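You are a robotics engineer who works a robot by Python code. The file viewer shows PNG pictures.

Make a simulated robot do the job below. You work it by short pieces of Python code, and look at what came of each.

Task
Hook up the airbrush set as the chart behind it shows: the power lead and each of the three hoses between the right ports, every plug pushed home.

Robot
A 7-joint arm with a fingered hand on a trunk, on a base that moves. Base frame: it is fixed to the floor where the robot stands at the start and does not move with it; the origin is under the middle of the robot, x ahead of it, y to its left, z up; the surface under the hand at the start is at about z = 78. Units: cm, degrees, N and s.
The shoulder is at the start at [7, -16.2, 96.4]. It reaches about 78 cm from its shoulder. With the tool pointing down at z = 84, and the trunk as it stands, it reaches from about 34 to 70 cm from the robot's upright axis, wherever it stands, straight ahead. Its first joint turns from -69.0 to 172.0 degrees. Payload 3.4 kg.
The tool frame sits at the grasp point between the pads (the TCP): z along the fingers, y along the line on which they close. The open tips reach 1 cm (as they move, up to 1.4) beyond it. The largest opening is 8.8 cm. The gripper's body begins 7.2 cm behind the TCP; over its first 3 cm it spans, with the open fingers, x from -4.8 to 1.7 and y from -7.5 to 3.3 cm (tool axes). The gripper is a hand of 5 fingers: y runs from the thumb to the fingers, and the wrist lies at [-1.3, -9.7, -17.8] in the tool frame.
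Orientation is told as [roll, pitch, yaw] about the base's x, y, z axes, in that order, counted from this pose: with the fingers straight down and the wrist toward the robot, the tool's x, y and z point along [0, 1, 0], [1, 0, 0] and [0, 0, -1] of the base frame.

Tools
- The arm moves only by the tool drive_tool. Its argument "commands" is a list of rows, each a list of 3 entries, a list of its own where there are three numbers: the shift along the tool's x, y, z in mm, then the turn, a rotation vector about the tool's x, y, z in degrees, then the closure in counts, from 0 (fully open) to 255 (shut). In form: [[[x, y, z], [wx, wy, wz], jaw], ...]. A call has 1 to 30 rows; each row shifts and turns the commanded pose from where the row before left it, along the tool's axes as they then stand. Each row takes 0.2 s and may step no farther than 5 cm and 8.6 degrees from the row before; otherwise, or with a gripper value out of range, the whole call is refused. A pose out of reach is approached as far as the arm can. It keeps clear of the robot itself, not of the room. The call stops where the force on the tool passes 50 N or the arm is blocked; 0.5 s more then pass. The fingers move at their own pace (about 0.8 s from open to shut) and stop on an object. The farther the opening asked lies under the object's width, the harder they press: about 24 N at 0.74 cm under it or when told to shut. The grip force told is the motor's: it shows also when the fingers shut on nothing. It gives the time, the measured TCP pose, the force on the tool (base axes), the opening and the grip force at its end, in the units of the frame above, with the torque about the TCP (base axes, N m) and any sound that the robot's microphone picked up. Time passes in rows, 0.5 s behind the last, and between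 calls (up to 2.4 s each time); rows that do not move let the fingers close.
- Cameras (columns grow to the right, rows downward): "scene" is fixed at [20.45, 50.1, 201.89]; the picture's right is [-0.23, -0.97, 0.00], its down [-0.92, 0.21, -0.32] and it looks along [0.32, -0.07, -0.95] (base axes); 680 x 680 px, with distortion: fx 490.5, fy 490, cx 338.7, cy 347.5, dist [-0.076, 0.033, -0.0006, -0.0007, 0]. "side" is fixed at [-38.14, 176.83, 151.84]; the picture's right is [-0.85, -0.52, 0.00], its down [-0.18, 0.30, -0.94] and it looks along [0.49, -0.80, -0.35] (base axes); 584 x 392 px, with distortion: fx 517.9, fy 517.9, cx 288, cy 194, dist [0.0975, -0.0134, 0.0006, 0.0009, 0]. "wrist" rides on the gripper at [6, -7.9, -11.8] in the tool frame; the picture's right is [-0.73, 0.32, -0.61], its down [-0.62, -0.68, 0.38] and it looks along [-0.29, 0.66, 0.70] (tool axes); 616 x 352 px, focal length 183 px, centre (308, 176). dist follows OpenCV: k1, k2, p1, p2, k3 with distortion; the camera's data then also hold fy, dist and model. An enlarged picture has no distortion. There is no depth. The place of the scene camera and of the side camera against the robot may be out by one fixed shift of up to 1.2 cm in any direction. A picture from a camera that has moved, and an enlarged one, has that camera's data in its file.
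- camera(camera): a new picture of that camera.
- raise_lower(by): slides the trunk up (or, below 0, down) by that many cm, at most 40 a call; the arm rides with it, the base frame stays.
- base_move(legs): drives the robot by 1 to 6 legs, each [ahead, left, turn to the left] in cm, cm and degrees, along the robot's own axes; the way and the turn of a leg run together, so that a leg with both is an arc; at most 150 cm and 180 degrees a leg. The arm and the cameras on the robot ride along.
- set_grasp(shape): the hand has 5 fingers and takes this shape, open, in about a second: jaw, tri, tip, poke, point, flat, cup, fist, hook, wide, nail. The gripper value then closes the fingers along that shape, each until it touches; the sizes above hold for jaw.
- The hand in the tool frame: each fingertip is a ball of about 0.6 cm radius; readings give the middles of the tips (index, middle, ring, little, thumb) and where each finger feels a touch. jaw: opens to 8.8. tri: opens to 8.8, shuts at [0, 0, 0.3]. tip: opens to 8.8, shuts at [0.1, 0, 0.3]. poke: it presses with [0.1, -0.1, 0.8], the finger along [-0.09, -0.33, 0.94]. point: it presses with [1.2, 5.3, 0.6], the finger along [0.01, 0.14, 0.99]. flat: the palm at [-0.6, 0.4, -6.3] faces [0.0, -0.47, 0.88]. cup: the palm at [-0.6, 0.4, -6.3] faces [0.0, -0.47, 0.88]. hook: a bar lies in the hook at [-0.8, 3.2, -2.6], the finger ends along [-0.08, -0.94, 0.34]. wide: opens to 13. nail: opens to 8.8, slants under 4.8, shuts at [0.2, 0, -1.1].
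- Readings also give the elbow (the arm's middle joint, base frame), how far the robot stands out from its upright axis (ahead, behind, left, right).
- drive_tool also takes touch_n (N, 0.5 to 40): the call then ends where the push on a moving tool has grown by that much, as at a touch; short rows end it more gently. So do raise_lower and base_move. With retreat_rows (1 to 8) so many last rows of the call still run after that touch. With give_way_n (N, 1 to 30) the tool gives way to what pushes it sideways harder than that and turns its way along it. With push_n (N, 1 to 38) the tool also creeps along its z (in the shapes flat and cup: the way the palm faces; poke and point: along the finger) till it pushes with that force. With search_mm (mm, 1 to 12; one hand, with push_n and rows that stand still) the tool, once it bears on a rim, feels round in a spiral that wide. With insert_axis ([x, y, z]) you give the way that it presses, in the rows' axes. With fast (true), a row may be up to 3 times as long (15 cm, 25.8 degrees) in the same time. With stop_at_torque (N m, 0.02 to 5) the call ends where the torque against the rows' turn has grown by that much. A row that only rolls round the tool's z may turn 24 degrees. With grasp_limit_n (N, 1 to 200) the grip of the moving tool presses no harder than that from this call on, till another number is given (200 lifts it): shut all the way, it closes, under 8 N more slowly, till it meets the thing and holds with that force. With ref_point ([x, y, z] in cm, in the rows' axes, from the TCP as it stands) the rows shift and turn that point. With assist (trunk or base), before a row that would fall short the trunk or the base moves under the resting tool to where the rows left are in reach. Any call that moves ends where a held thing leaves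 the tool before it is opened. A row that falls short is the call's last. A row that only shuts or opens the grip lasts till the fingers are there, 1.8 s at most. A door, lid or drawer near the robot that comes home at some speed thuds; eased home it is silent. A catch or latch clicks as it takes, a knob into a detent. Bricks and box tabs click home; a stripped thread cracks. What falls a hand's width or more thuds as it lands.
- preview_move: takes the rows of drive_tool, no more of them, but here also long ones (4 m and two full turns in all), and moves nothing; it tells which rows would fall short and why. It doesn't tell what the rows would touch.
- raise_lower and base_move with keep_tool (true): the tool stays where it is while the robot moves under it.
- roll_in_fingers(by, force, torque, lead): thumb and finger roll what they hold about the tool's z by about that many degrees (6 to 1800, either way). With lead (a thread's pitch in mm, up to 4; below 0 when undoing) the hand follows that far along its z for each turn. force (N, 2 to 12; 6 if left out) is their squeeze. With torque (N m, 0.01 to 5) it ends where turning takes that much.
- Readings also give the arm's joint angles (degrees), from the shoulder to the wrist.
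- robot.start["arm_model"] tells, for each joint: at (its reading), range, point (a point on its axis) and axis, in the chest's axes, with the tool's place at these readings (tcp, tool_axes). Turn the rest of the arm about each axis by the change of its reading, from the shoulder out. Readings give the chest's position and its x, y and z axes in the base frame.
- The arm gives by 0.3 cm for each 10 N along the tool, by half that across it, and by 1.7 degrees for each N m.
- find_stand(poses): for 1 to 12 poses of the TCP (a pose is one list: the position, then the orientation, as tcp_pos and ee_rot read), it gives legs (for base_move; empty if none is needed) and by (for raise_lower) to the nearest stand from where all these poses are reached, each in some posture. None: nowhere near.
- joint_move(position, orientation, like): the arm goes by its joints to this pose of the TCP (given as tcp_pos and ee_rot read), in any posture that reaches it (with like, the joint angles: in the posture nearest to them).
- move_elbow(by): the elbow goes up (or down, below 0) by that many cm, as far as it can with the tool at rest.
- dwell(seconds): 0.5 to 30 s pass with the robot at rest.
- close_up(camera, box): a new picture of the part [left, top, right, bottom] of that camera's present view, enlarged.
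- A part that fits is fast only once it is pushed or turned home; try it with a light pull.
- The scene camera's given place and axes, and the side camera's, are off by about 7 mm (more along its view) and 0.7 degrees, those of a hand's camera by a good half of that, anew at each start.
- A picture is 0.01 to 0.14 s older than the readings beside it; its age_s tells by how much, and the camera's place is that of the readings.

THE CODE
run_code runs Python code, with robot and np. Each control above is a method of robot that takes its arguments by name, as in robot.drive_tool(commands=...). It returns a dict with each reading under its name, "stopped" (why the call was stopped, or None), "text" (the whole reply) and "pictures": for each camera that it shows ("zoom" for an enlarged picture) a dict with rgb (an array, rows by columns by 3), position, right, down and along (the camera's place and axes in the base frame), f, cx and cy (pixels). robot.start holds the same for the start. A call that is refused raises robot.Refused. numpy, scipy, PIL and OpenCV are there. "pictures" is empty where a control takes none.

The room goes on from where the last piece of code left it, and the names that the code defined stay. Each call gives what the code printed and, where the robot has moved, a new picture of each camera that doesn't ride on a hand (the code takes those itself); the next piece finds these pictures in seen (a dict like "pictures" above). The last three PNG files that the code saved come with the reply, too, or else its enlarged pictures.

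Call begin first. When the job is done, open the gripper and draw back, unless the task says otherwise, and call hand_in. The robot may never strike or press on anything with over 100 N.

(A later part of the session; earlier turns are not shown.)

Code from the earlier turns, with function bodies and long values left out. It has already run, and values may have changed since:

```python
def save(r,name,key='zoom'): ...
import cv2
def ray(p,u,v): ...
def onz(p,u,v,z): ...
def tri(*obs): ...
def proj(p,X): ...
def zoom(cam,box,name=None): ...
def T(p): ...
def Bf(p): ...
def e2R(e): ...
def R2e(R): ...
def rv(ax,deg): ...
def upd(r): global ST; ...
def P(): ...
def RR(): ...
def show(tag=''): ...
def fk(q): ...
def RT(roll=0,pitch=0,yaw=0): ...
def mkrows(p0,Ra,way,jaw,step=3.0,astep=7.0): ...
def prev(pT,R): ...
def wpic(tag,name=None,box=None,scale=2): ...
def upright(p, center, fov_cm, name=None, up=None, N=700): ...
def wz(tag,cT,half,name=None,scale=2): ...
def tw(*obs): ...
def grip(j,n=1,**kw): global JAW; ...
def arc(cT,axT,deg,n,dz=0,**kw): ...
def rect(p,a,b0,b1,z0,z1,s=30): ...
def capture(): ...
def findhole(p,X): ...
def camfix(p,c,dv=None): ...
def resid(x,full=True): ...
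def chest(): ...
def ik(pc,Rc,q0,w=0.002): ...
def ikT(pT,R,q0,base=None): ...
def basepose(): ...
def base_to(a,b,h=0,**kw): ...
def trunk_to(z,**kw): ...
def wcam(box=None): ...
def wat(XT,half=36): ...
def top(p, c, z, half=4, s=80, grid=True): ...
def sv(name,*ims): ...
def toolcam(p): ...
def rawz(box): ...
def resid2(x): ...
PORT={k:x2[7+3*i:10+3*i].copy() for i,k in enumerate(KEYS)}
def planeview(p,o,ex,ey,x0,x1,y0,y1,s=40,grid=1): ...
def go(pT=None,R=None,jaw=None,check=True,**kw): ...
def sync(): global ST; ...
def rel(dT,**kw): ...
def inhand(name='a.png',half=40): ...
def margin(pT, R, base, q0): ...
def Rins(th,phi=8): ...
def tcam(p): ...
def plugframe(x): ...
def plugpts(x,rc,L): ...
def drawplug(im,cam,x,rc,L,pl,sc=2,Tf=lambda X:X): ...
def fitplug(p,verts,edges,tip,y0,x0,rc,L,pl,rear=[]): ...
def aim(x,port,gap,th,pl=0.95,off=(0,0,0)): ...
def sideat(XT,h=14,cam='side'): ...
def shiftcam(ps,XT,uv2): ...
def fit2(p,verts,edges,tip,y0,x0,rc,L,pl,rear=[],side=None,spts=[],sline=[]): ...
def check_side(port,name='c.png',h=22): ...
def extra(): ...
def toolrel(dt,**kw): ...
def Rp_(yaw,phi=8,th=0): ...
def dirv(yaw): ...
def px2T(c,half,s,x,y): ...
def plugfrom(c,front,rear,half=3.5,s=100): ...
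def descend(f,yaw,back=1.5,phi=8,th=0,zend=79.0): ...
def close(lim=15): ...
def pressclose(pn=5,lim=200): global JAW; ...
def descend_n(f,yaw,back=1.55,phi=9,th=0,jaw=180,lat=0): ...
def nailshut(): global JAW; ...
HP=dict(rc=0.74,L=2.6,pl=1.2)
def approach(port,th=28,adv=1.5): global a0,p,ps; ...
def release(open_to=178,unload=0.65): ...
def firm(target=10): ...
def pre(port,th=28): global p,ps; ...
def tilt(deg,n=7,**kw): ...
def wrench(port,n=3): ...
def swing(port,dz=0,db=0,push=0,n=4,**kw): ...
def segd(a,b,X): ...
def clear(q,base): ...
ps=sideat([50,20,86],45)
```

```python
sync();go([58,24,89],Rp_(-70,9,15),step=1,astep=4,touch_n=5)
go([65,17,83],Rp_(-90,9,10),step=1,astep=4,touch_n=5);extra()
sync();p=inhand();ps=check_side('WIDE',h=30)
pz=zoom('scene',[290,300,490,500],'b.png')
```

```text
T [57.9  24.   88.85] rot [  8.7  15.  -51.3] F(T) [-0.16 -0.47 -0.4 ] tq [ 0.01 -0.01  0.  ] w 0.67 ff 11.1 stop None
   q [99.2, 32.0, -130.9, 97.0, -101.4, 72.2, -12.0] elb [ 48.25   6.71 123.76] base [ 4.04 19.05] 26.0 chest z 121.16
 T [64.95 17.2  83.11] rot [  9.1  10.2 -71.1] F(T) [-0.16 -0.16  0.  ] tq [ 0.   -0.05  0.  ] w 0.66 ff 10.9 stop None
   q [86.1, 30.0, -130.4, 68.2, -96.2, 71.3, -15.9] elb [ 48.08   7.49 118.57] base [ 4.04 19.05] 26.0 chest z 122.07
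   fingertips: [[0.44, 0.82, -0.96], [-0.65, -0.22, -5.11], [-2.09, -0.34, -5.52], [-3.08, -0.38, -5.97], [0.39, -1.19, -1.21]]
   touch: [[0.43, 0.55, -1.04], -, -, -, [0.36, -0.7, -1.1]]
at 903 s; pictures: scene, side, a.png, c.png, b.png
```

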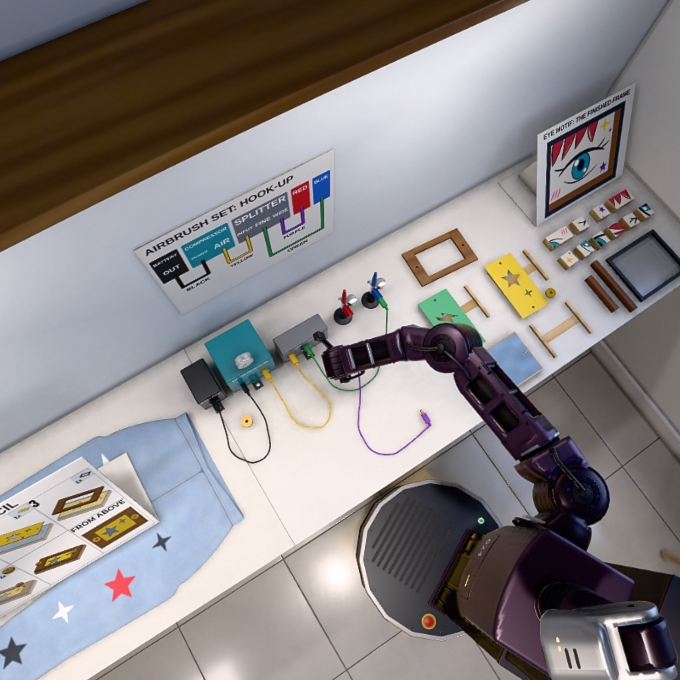

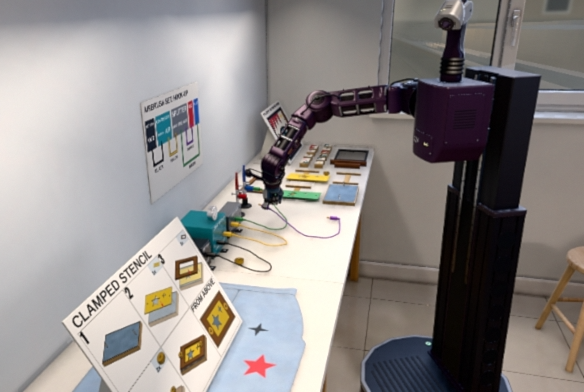

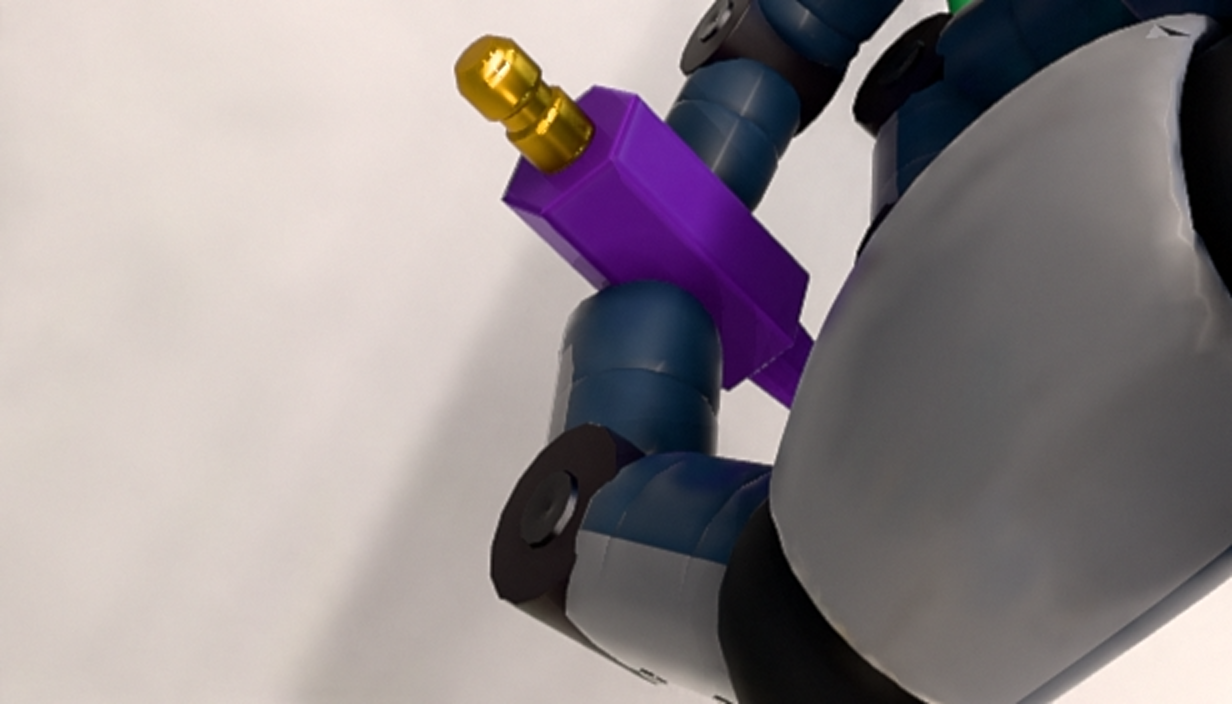

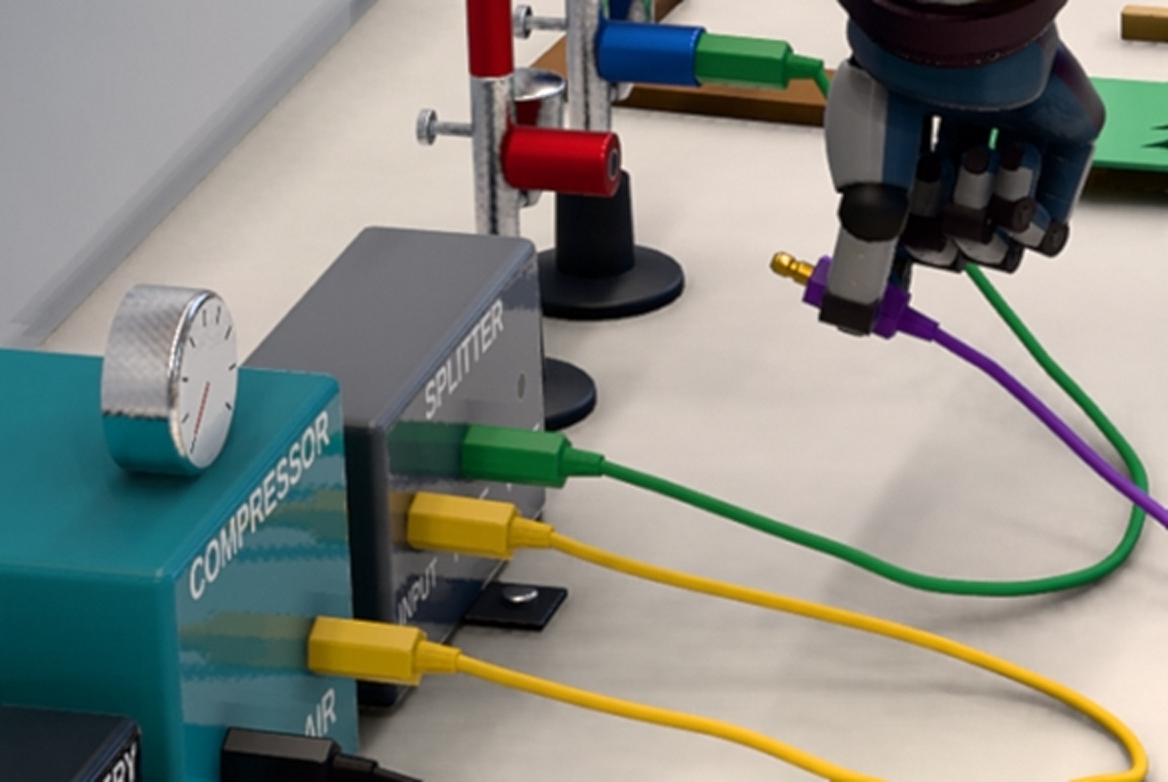

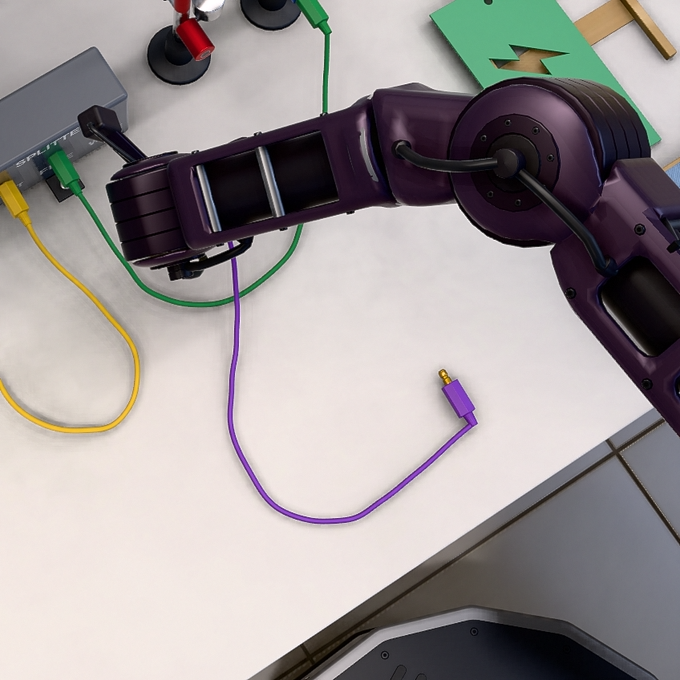

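```python
sync();go([65.5,15.5,80],Rp_(-88,9,0),step=0.8,astep=3,touch_n=4)
sync();go([65.5,15.5,78.4],step=0.4,touch_n=3)
sync();go([65.5,15.5,77.6],step=0.1,touch_n=2.5,check=False)
grip(205,2);grip(178,2)
rel([0,0,3.5],step=0.7)
rel([-1.6,0,0.8],step=0.8);sync()
c=np.array([65.8,15.4]);sv('b.png',top(wat(list(c)+[78.6],40),c,78.68,half=3.5,s=100))
```

```text
T [65.39 15.5  80.01] rot [  9.1  -0.2 -68.8] F(T) [-0.38  0.13  0.3 ] tq [0.01 0.02 0.04] w 0.66 ff 10.7 stop None
   q [79.6, 22.8, -133.4, 56.5, -97.7, 74.9, -19.4] elb [ 47.24  10.7  115.04] base [ 4.04 19.05] 26.0 chest z 122.07
 T [65.44 15.45 78.36] rot [  9.1  -0.1 -68.9] F(T) [-0.22 -0.35  0.3 ] tq [-0.01  0.04  0.  ] w 0.66 ff 10.4 stop None
   q [76.8, 21.3, -133.1, 52.1, -97.6, 73.6, -20.8] elb [ 47.03  11.57 113.13] base [ 4.04 19.05] 26.0 chest z 122.07
 T [65.55 15.5  77.76] rot [  9.1  -0.1 -68.9] F(T) [-0.61 -1.16  0.3 ] tq [ 0.    0.   -0.01] w 0.71 ff 14.6 stop stopped in row 8: the force on the tool changed by as much as was asked; the commanded pose now lies on the row's line, as far along as the tool got
   q [75.3, 20.4, -132.8, 49.4, -97.4, 73.0, -21.9] elb [ 46.53  11.92 112.58] base [ 4.04 19.05] 26.0 chest z 122.07
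 T [65.57 15.51 77.77] rot [  9.2  -0.1 -68.9] F(T) [-0.63  0.01 -0.4 ] tq [ 0.01 -0.    0.03] w 1.86 ff 0.0 stop None
   q [75.3, 20.4, -132.8, 49.4, -97.5, 73.0, -21.8] elb [ 46.53  11.92 112.58] base [ 4.04 19.05] 26.0 chest z 122.07
   mean force: [0.29, -0.01, 0.09]
   fingertips: [[0.23, 1.53, -1.12], [-0.75, -0.24, -4.13], [-2.11, -0.61, -4.68], [-3.1, -0.67, -5.3], [0.13, -1.49, -1.15]]
 T [65.57 15.51 77.76] rot [  9.2  -0.1 -68.9] F(T) [ 0.25 -0.19 -0.1 ] tq [0.01 0.05 0.01] w 2.72 ff 0.1 stop None
   q [75.3, 20.4, -132.8, 49.4, -97.5, 73.0, -21.8] elb [ 46.53  11.92 112.58] base [ 4.04 19.05] 26.0 chest z 122.07
   mean force: [0.08, 0.04, -0.09]
   fingertips: [[0.2, 1.91, -1.09], [-0.75, -0.31, -3.82], [-2.11, -0.61, -4.68], [-2.93, -0.69, -5.19], [0.12, -1.96, -1.19]]
 T [65.48 15.7  81.17] rot [  9.2  -0.2 -68.8] F(T) [ 0.41  0.28 -0.8 ] tq [-0.02 -0.02  0.03] w 2.72 ff 0.1 stop None
   q [82.7, 24.4, -133.1, 60.3, -97.8, 76.8, -18.9] elb [ 47.99  10.25 115.58] base [ 4.04 19.05] 26.0 chest z 121.28
 T [63.98 15.64 81.94] rot [  9.2  -0.3 -68.9] F(T) [0.04 0.73 0.4 ] tq [0.01 0.03 0.  ] w 2.72 ff 0.0 stop None
   q [85.2, 26.3, -133.7, 68.0, -98.8, 78.1, -14.2] elb [ 47.74   9.41 116.54] base [ 4.04 19.05] 26.0 chest z 121.28
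at 914 s; pictures: scene, side, b.png
```

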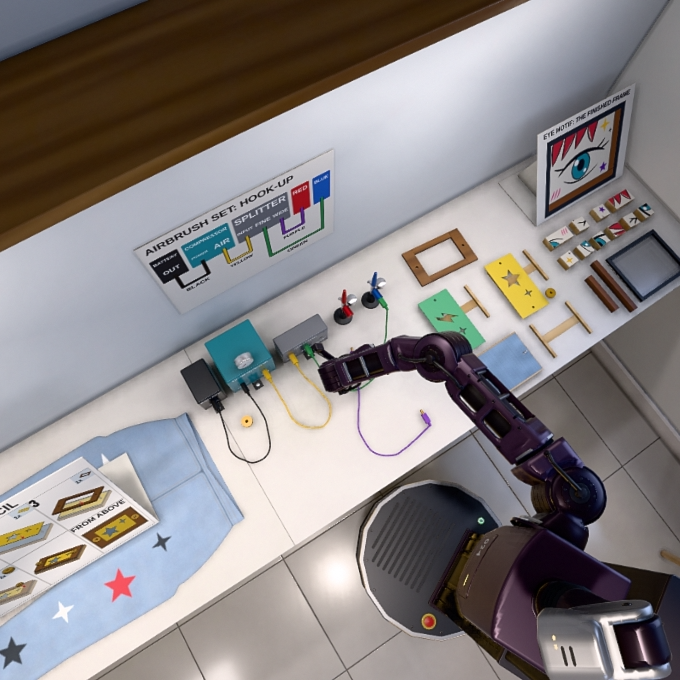

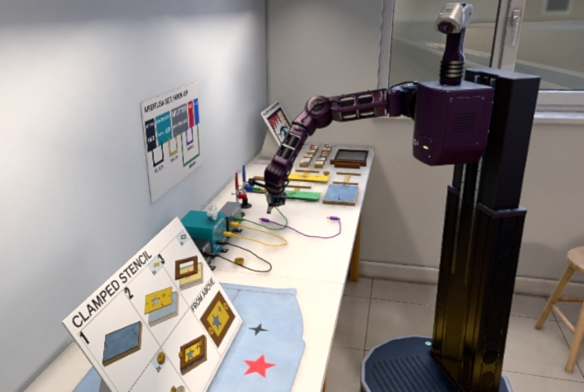

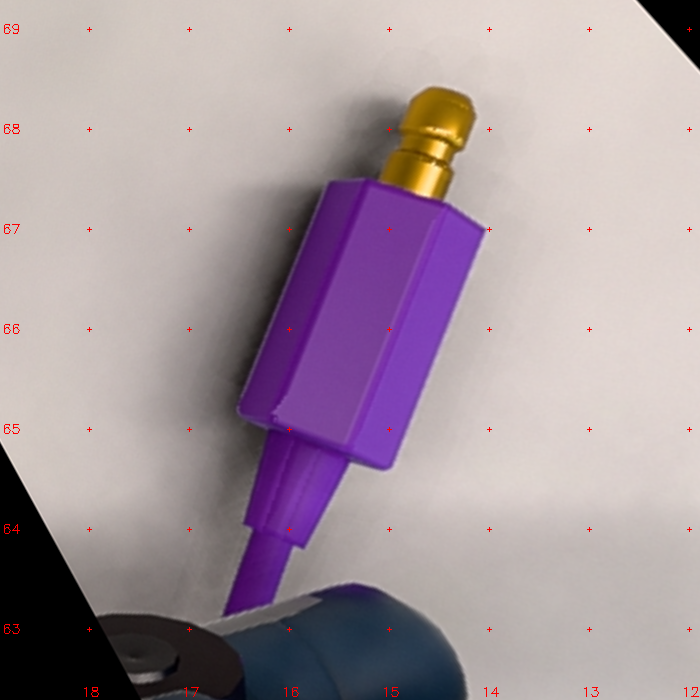

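```python
f,yaw=plugfrom(c,(408,205),(313,441))
rel([0,0,-1.2],step=0.6)
g=descend_n(f+0.1*dirv(yaw)[:2],yaw+2,back=1.55,phi=9,jaw=178)
```

```text
front [67.25 14.82] yaw -111.92687449642389 len 2.5440322325002094
 T [63.95 15.43 80.95] rot [  9.2  -0.3 -68.9] F(T) [-0.09  0.35 -0.5 ] tq [0.01 0.03 0.  ] w 2.72 ff 0.0 stop None
   q [83.3, 25.6, -133.6, 65.7, -99.0, 77.0, -14.6] elb [ 47.62   9.53 115.79] base [ 4.04 19.05] 26.0 chest z 121.28
 T [65.71 15.34 79.82] rot [  8.5   0.1 -90.6] F(T) [ 1.23 -0.11  0.5 ] tq [ 0.04 -0.    0.05] w 2.72 ff 0.0 stop None
   q [75.2, 13.7, -138.7, 30.1, -75.0, 81.9, -22.6] elb [ 45.99  15.42 111.25] base [ 4.04 19.05] 26.0 chest z 121.3
 T [65.67 15.49 78.11] rot [  9.3   0.3 -91.1] F(T) [-0.07 -0.19 -0.6 ] tq [-0.    0.02  0.03] w 2.72 ff 0.0 stop None
   q [70.3, 10.6, -138.0, 20.7, -74.7, 81.7, -25.4] elb [ 44.36  16.65 108.79] base [ 4.04 19.05] 26.0 chest z 121.3
 T [65.65 15.39 77.94] rot [  9.3   0.3 -90.5] F(T) [-0.45 -0.38  0.8 ] tq [-0.03  0.01  0.  ] w 2.72 ff 0.0 stop None
   q [69.5, 10.1, -137.9, 19.1, -74.8, 81.5, -26.6] elb [ 44.08  16.5  108.7 ] base [ 4.04 19.05] 26.0 chest z 121.3
at 921 s; pictures: scene, side, b.png
```

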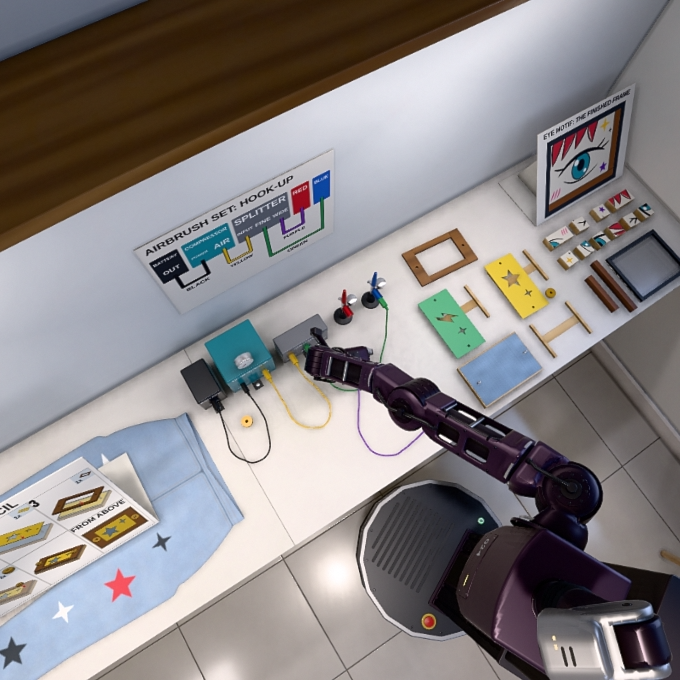

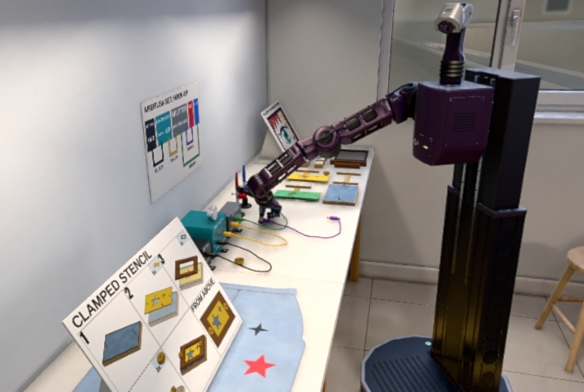

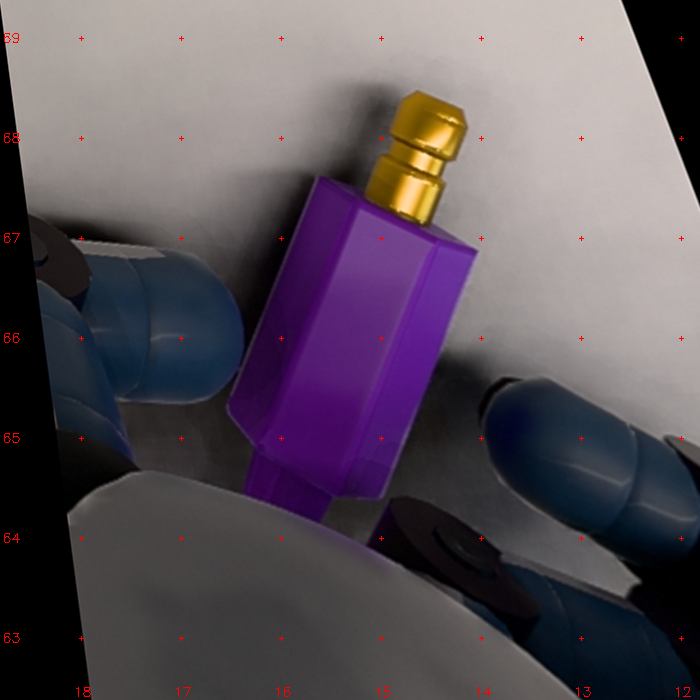

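```python
import io,contextlib
with contextlib.redirect_stdout(io.StringIO()):
    nailshut();firm(10)
show();extra()
sync();go([65.5,17.5,83],Rp_(-97,9,22),step=0.8,astep=4,touch_n=5)
base_to(8,24,26,keep_tool=True)
trunk_to(119,keep_tool=True)
sync();go([66,19.8,82.5],Rp_(268,9,28),step=0.8,astep=3,touch_n=5);extra()
sync();p=inhand();ps=check_side('WIDE')
pw=wat(PORT['WIDE'],30);sv('b.png',cv2.resize(pw['rgb'],None,fx=2,fy=2,interpolation=cv2.INTER_CUBIC));print(proj(pw,Bf(PORT['WIDE']))*2,proj(ps,Bf(PORT['WIDE']))*2)
```

```text
T [65.84 15.42 79.16] rot [  9.3   0.4 -90.4] F(T) [-0.21  0.92  0.  ] tq [ 0.03 -0.03 -0.01] w 0.62 ff 11.2 stop None
   q [73.8, 13.1, -138.2, 28.4, -75.7, 81.0, -22.3] elb [ 45.23  15.87 110.67] base [ 4.04 19.05] 26.0 chest z 121.39
   mean force: [-0.06, -0.32, -0.09]
   fingertips: [[0.56, 0.77, -1.07], [-0.74, -0.16, -4.88], [-2.1, -0.45, -5.61], [-3.14, -0.5, -5.95], [0.11, -1.22, -1.16]]
   touch: [[0.62, 0.53, -1.04], -, -, -, [0.18, -0.88, -1.11]]
 T [65.23 17.38 82.91] rot [  8.7  22.1 -77.9] F(T) [ 0.03 -0.22 -0.7 ] tq [-0.02 -0.   -0.02] w 0.56 ff 11.1 stop None
   q [88.4, 35.6, -130.2, 71.8, -91.0, 62.4, -13.0] elb [ 48.22   4.39 118.68] base [ 4.04 19.05] 26.0 chest z 121.37
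base T [65.33 17.41 83.02] rot [  8.8  22.  -77.8] F(T) [ 0.13  0.06 -0.4 ] tq [-0.04 -0.01  0.04] w 0.55 ff 11.1 stop None
   q [92.3, 46.2, -134.1, 88.7, -99.4, 61.0, -4.8] elb [ 51.09   4.06 120.49] base [ 8.08 23.87] 25.7 chest z 121.41
trunk T [65.32 17.39 83.01] rot [  8.9  22.1 -77.8] F(T) [-0.57  0.2   0.  ] tq [ 0.01 -0.   -0.02] w 0.55 ff 11.0 stop None
   q [96.6, 47.7, -134.5, 91.9, -98.2, 63.6, -5.3] elb [ 50.84   3.48 119.52] base [ 8.07 23.85] 25.7 chest z 118.83
 T [65.78 19.86 82.6 ] rot [  8.8  28.  -73. ] F(T) [-0.15  0.48  0.1 ] tq [-0.03 -0.01  0.01] w 0.55 ff 11.0 stop None
   q [96.4, 49.9, -130.1, 92.9, -98.6, 61.3, -10.6] elb [ 50.48   1.94 117.57] base [ 8.08 23.86] 25.7 chest z 116.94
   fingertips: [[0.87, 0.57, -0.99], [-0.74, -0.16, -4.88], [-2.1, -0.45, -5.61], [-3.14, -0.5, -5.95], [0.4, -1.28, -1.18]]
   touch: [[0.84, 0.28, -1.0], -, -, -, [0.44, -0.87, -1.05]]
[616.55 354.84] [502.36 390.86]
at 938 s; pictures: scene, side, a.png, c.png, b.png
```

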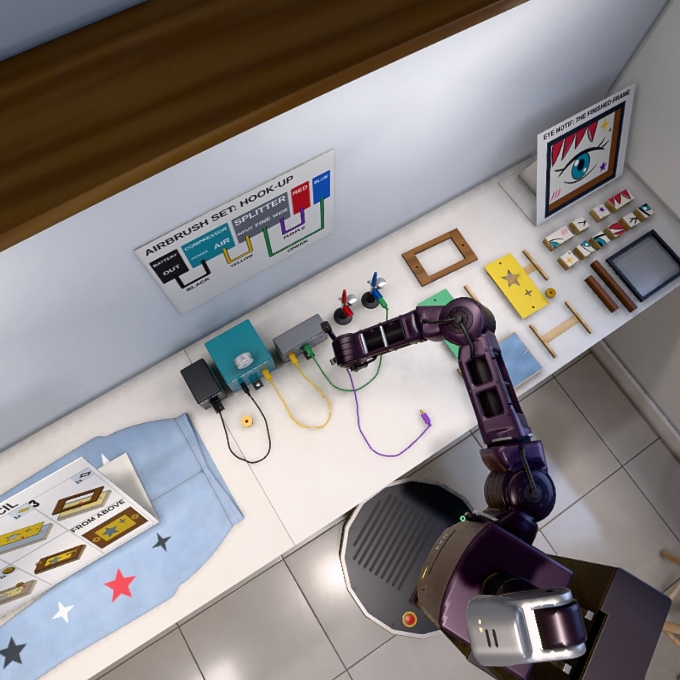

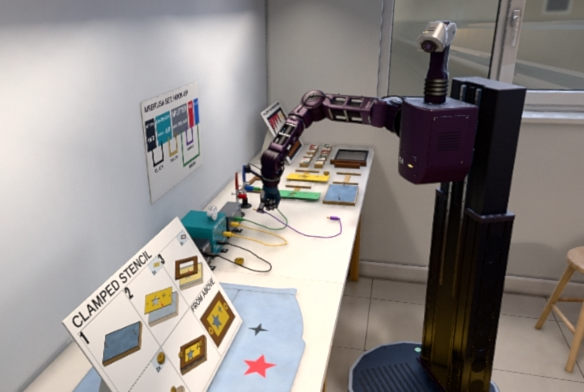

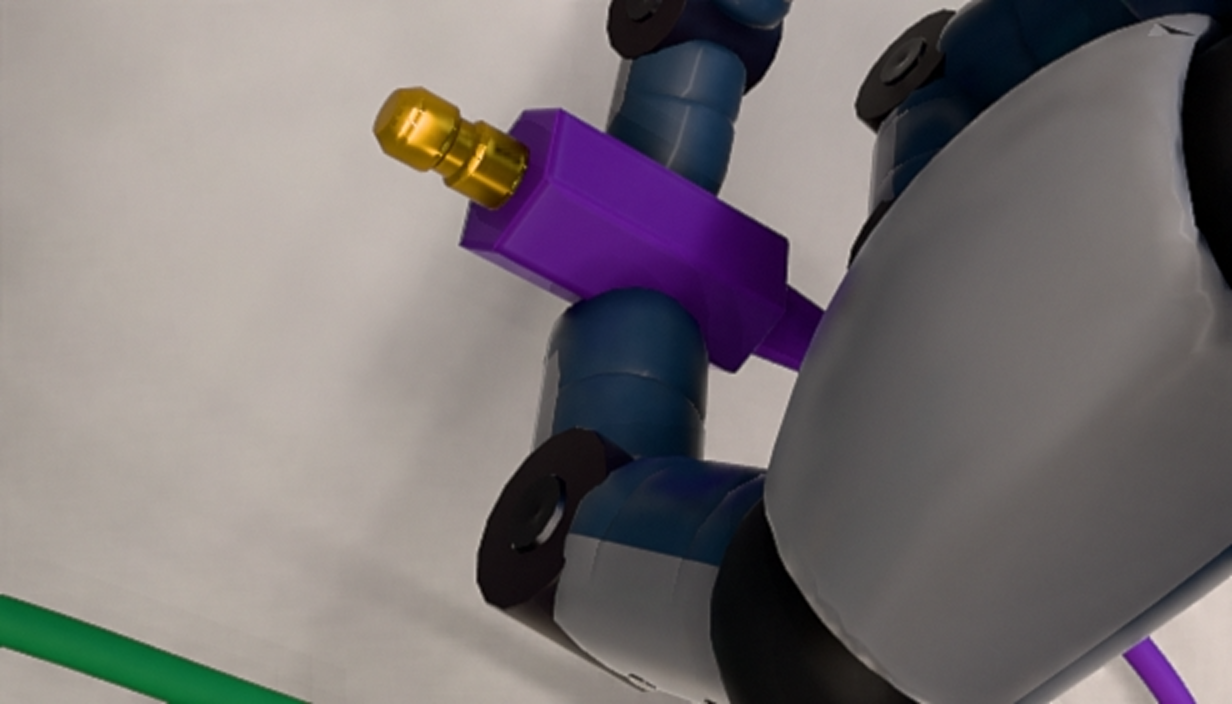

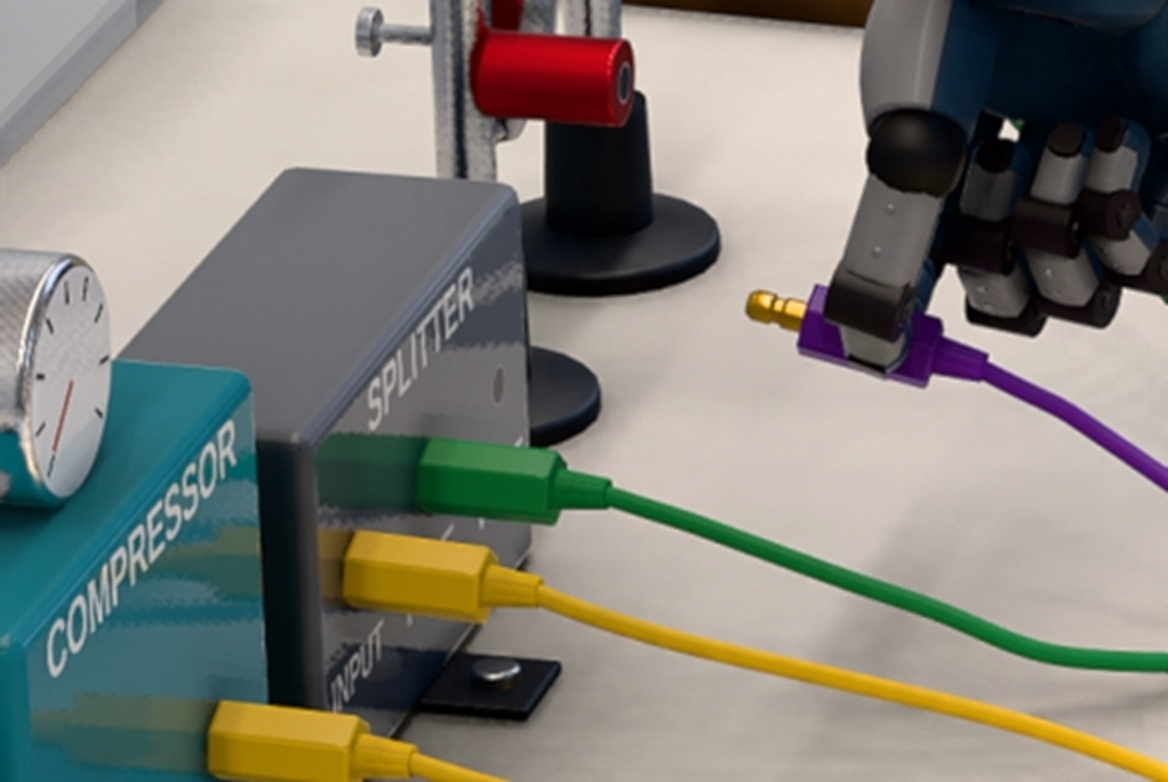

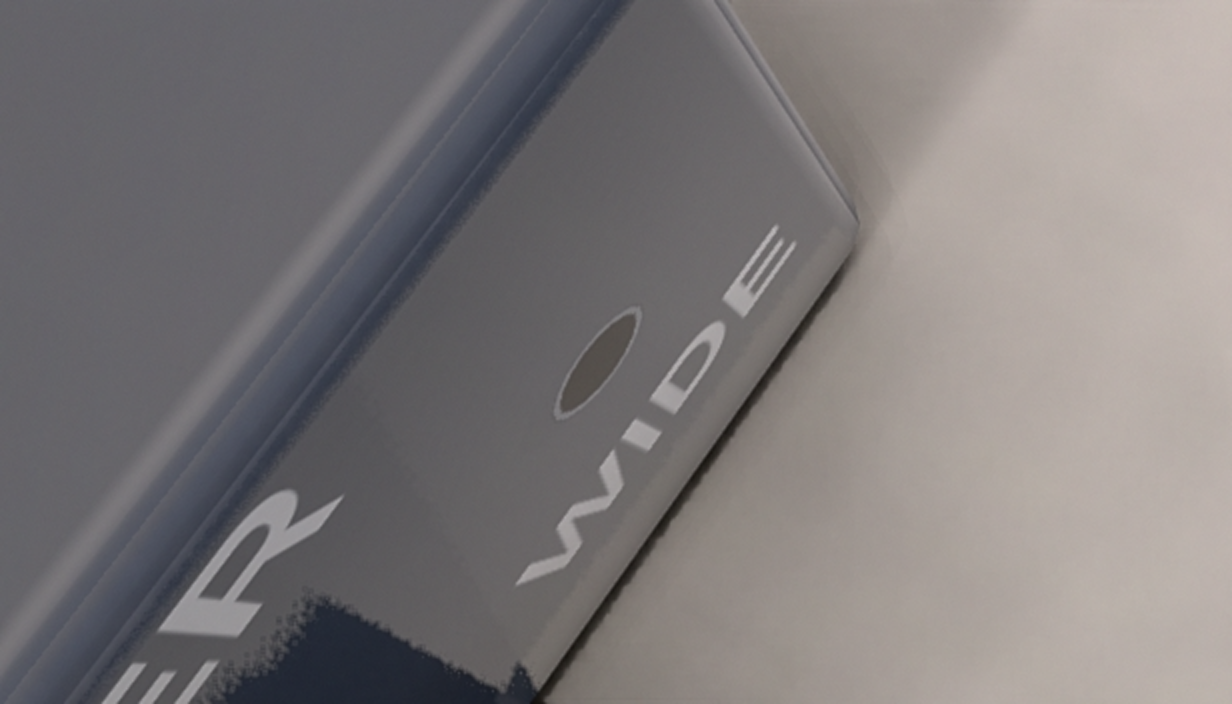

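```python
h=T(onz(pw,598/2,364/2,82.5));print(h,PORT['WIDE'])
obs=dict(verts=[(561,109),(548,178),(494,252),(460,244),(470,202),(523,110)],edges=[(650,158),(750,214),(560,297),(720,368),(640,228),(560,287)],tip=(384,115),rear=[(788,238),(735,372),(785,315)])
XP=fit2(p,y0=-0.3,x0=[2,-0.4,-1,-5,0],**HP,**obs,side=shiftcam(ps,PORT['WIDE'],(499,385)),sline=[(762,306),(965,363)])
```

```text
[73.96 20.41 82.5 ] [73.9 20.3 82.5]
side shift cm [-0.07 -0.12]
fit [  2.13  -0.62  -1.18 -10.31  -0.29  13.36] cost 29.9 tip(T) [69.03 19.68 84.44] dir [0.97 0.05 0.22]
at 938 s; pictures: b.png
```

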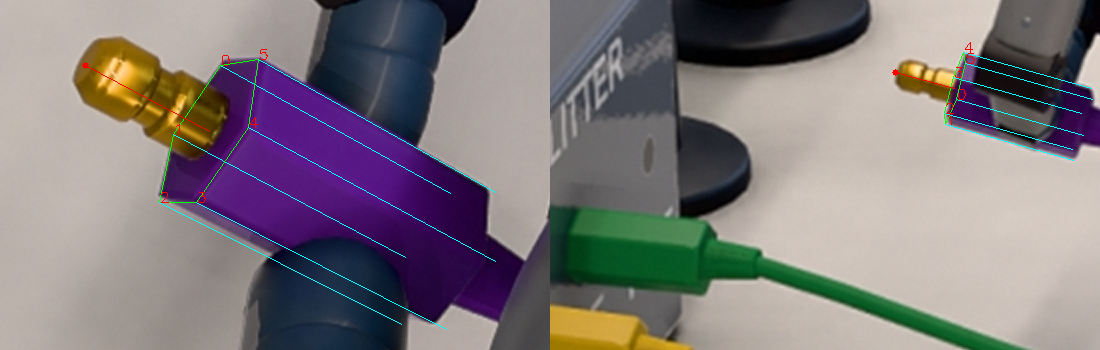

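```python
PORT['WIDE']=np.array([73.9,20.36,82.5])
pre('WIDE')
```

```text
[68.48 20.7  81.36]
 T [68.47 20.68 81.31] rot [ -5.9  27.4 -82.7] F(T) [-1.13  0.39 -0.9 ] tq [0.01 0.02 0.01] w 0.55 ff 11.1 stop None
   q [88.7, 41.9, -123.5, 67.3, -77.4, 69.0, -33.3] elb [ 51.71   6.3  114.95] base [ 8.08 23.86] 25.7 chest z 116.94
   fingertips: [[0.87, 0.57, -0.99], [-0.74, -0.16, -4.88], [-2.1, -0.45, -5.61], [-3.14, -0.5, -5.95], [0.55, -1.29, -1.1]]
   touch: [[0.79, 0.22, -0.97], -, -, -, [0.55, -0.93, -0.98]]
at 939 s; pictures: scene, side, a.png, c.png
```

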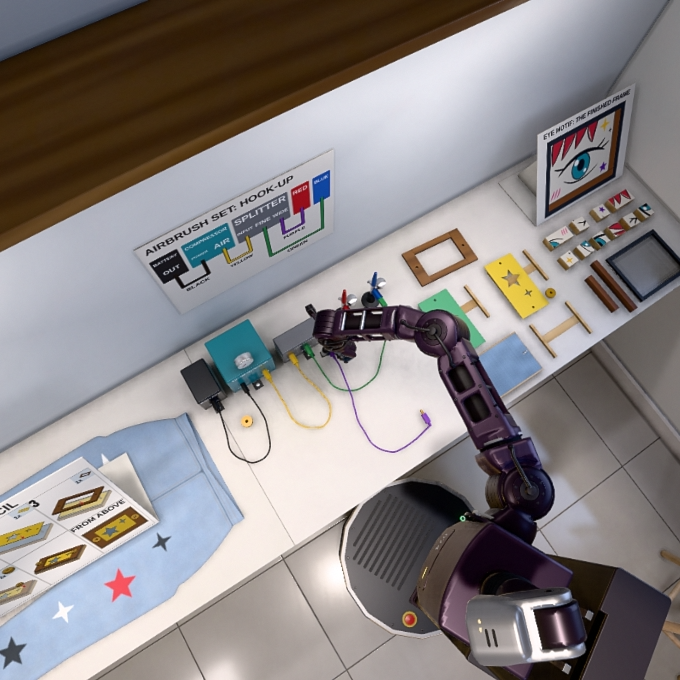

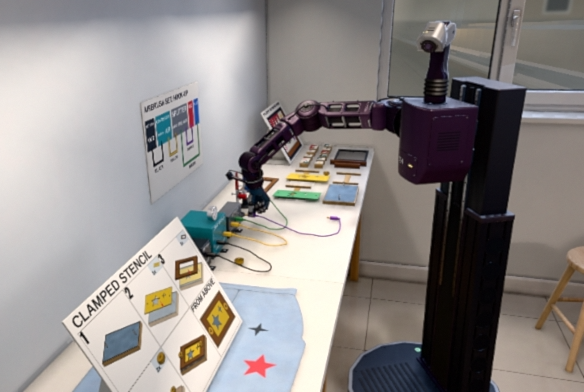

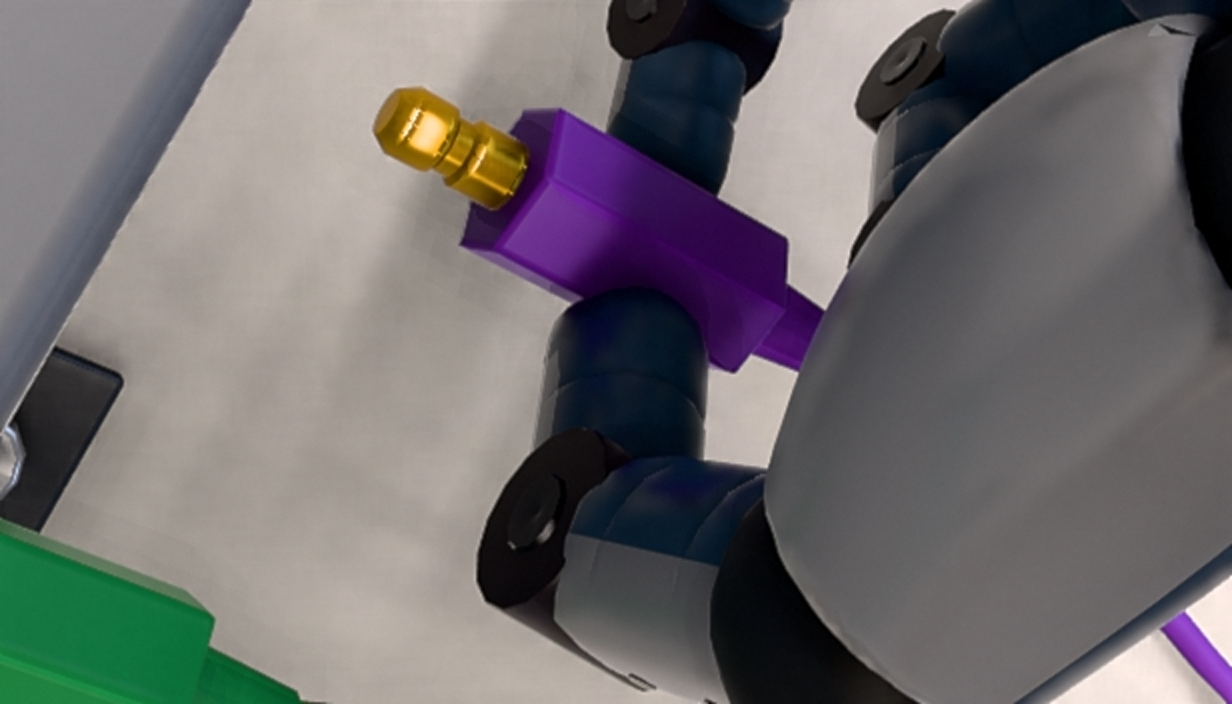

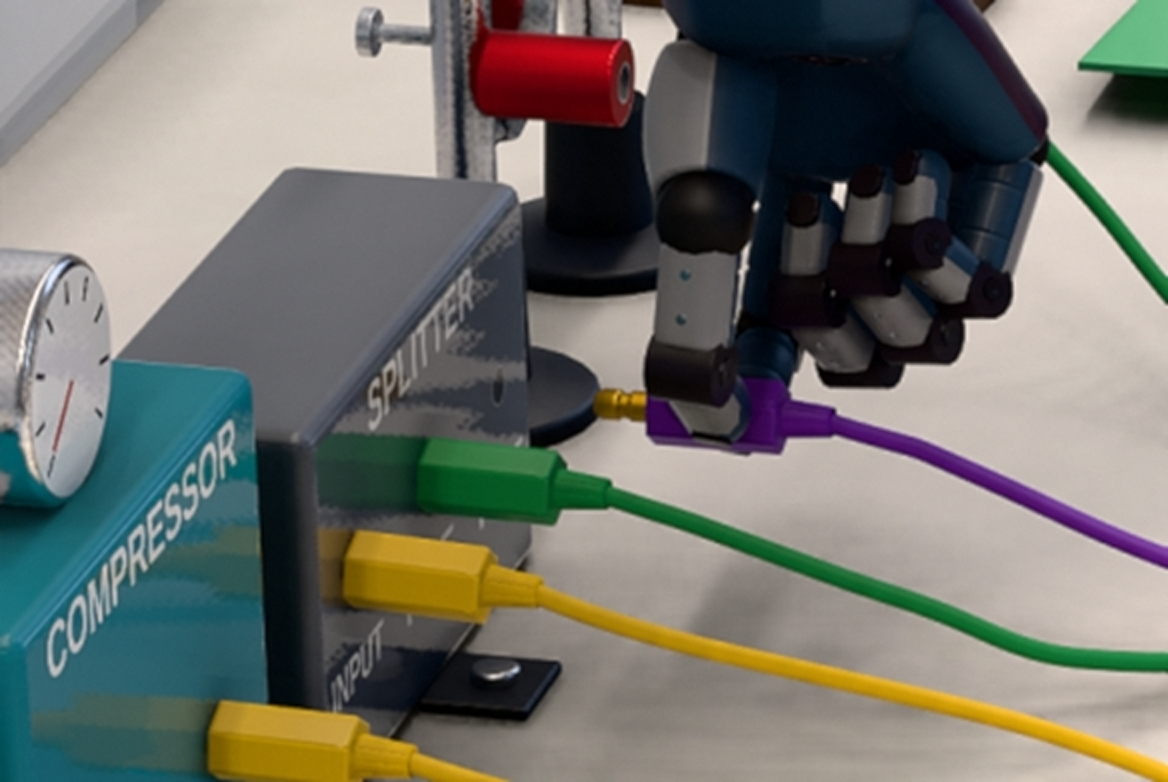

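```python
XP=fit2(p,y0=-0.35,x0=list(XP[:5]),**HP,**obs,side=shiftcam(ps,PORT['WIDE'],(499,385)),sline=[(608,403),(815,421)])
approach('WIDE')
```

```text
side shift cm [-0.05 -0.14]
fit [  2.1   -0.56  -1.09 -10.3   -0.31  13.39] cost 29.7 tip(T) [72.   20.38 82.32] dir [ 1. -0. -0.]
[70.02 20.71 81.47]
 T [69.81 20.66 81.49] rot [ -5.7  27.4 -82.7] F(T) [ 0.34 -0.54  0.  ] tq [ 0.   -0.02  0.  ] w 0.55 ff 10.9 stop None
   q [87.8, 40.2, -122.5, 62.0, -76.1, 70.2, -36.8] elb [ 51.73   7.66 114.48] base [ 8.08 23.86] 25.7 chest z 116.94
at [-0.15 -0.01  0.02]
 T [69.85 20.71 81.48] rot [ -5.7  27.4 -82.7] F(T) [0.16 0.47 0.8 ] tq [-0.03 -0.02 -0.02] w 0.55 ff 11.2 stop None
   q [87.7, 40.1, -122.4, 61.7, -76.0, 70.3, -36.9] elb [ 51.83   7.41 114.47] base [ 8.08 23.86] 25.7 chest z 116.94
 T [71.05 20.73 81.39] rot [ -5.6  27.4 -82.7] F(T) [-3.13  0.13 -0.5 ] tq [-0.01 -0.03  0.02] w 0.54 ff 10.9 stop stopped in row 14: the force on the tool changed by as much as was asked; the commanded pose now lies on the row's line, as far along as the tool got
   q [86.2, 38.1, -121.3, 55.6, -74.7, 71.3, -40.8] elb [ 52.19   8.3  113.69] base [ 8.08 23.86] 25.7 chest z 116.94
   fingertips: [[0.87, 0.57, -0.99], [-0.74, -0.16, -4.88], [-2.1, -0.45, -5.61], [-3.14, -0.5, -5.95], [0.41, -1.31, -1.13]]
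   touch: [[0.74, 0.34, -1.07], -, -, -, [0.52, -0.93, -1.06]]
   stopped in row 14: the force on the tool changed by as much as was asked; the commanded pose now lies on the row's line, as far along as the tool got
adv 1.1783415069392333
at 945 s; pictures: scene, side, b.png, a.png, c.png
```

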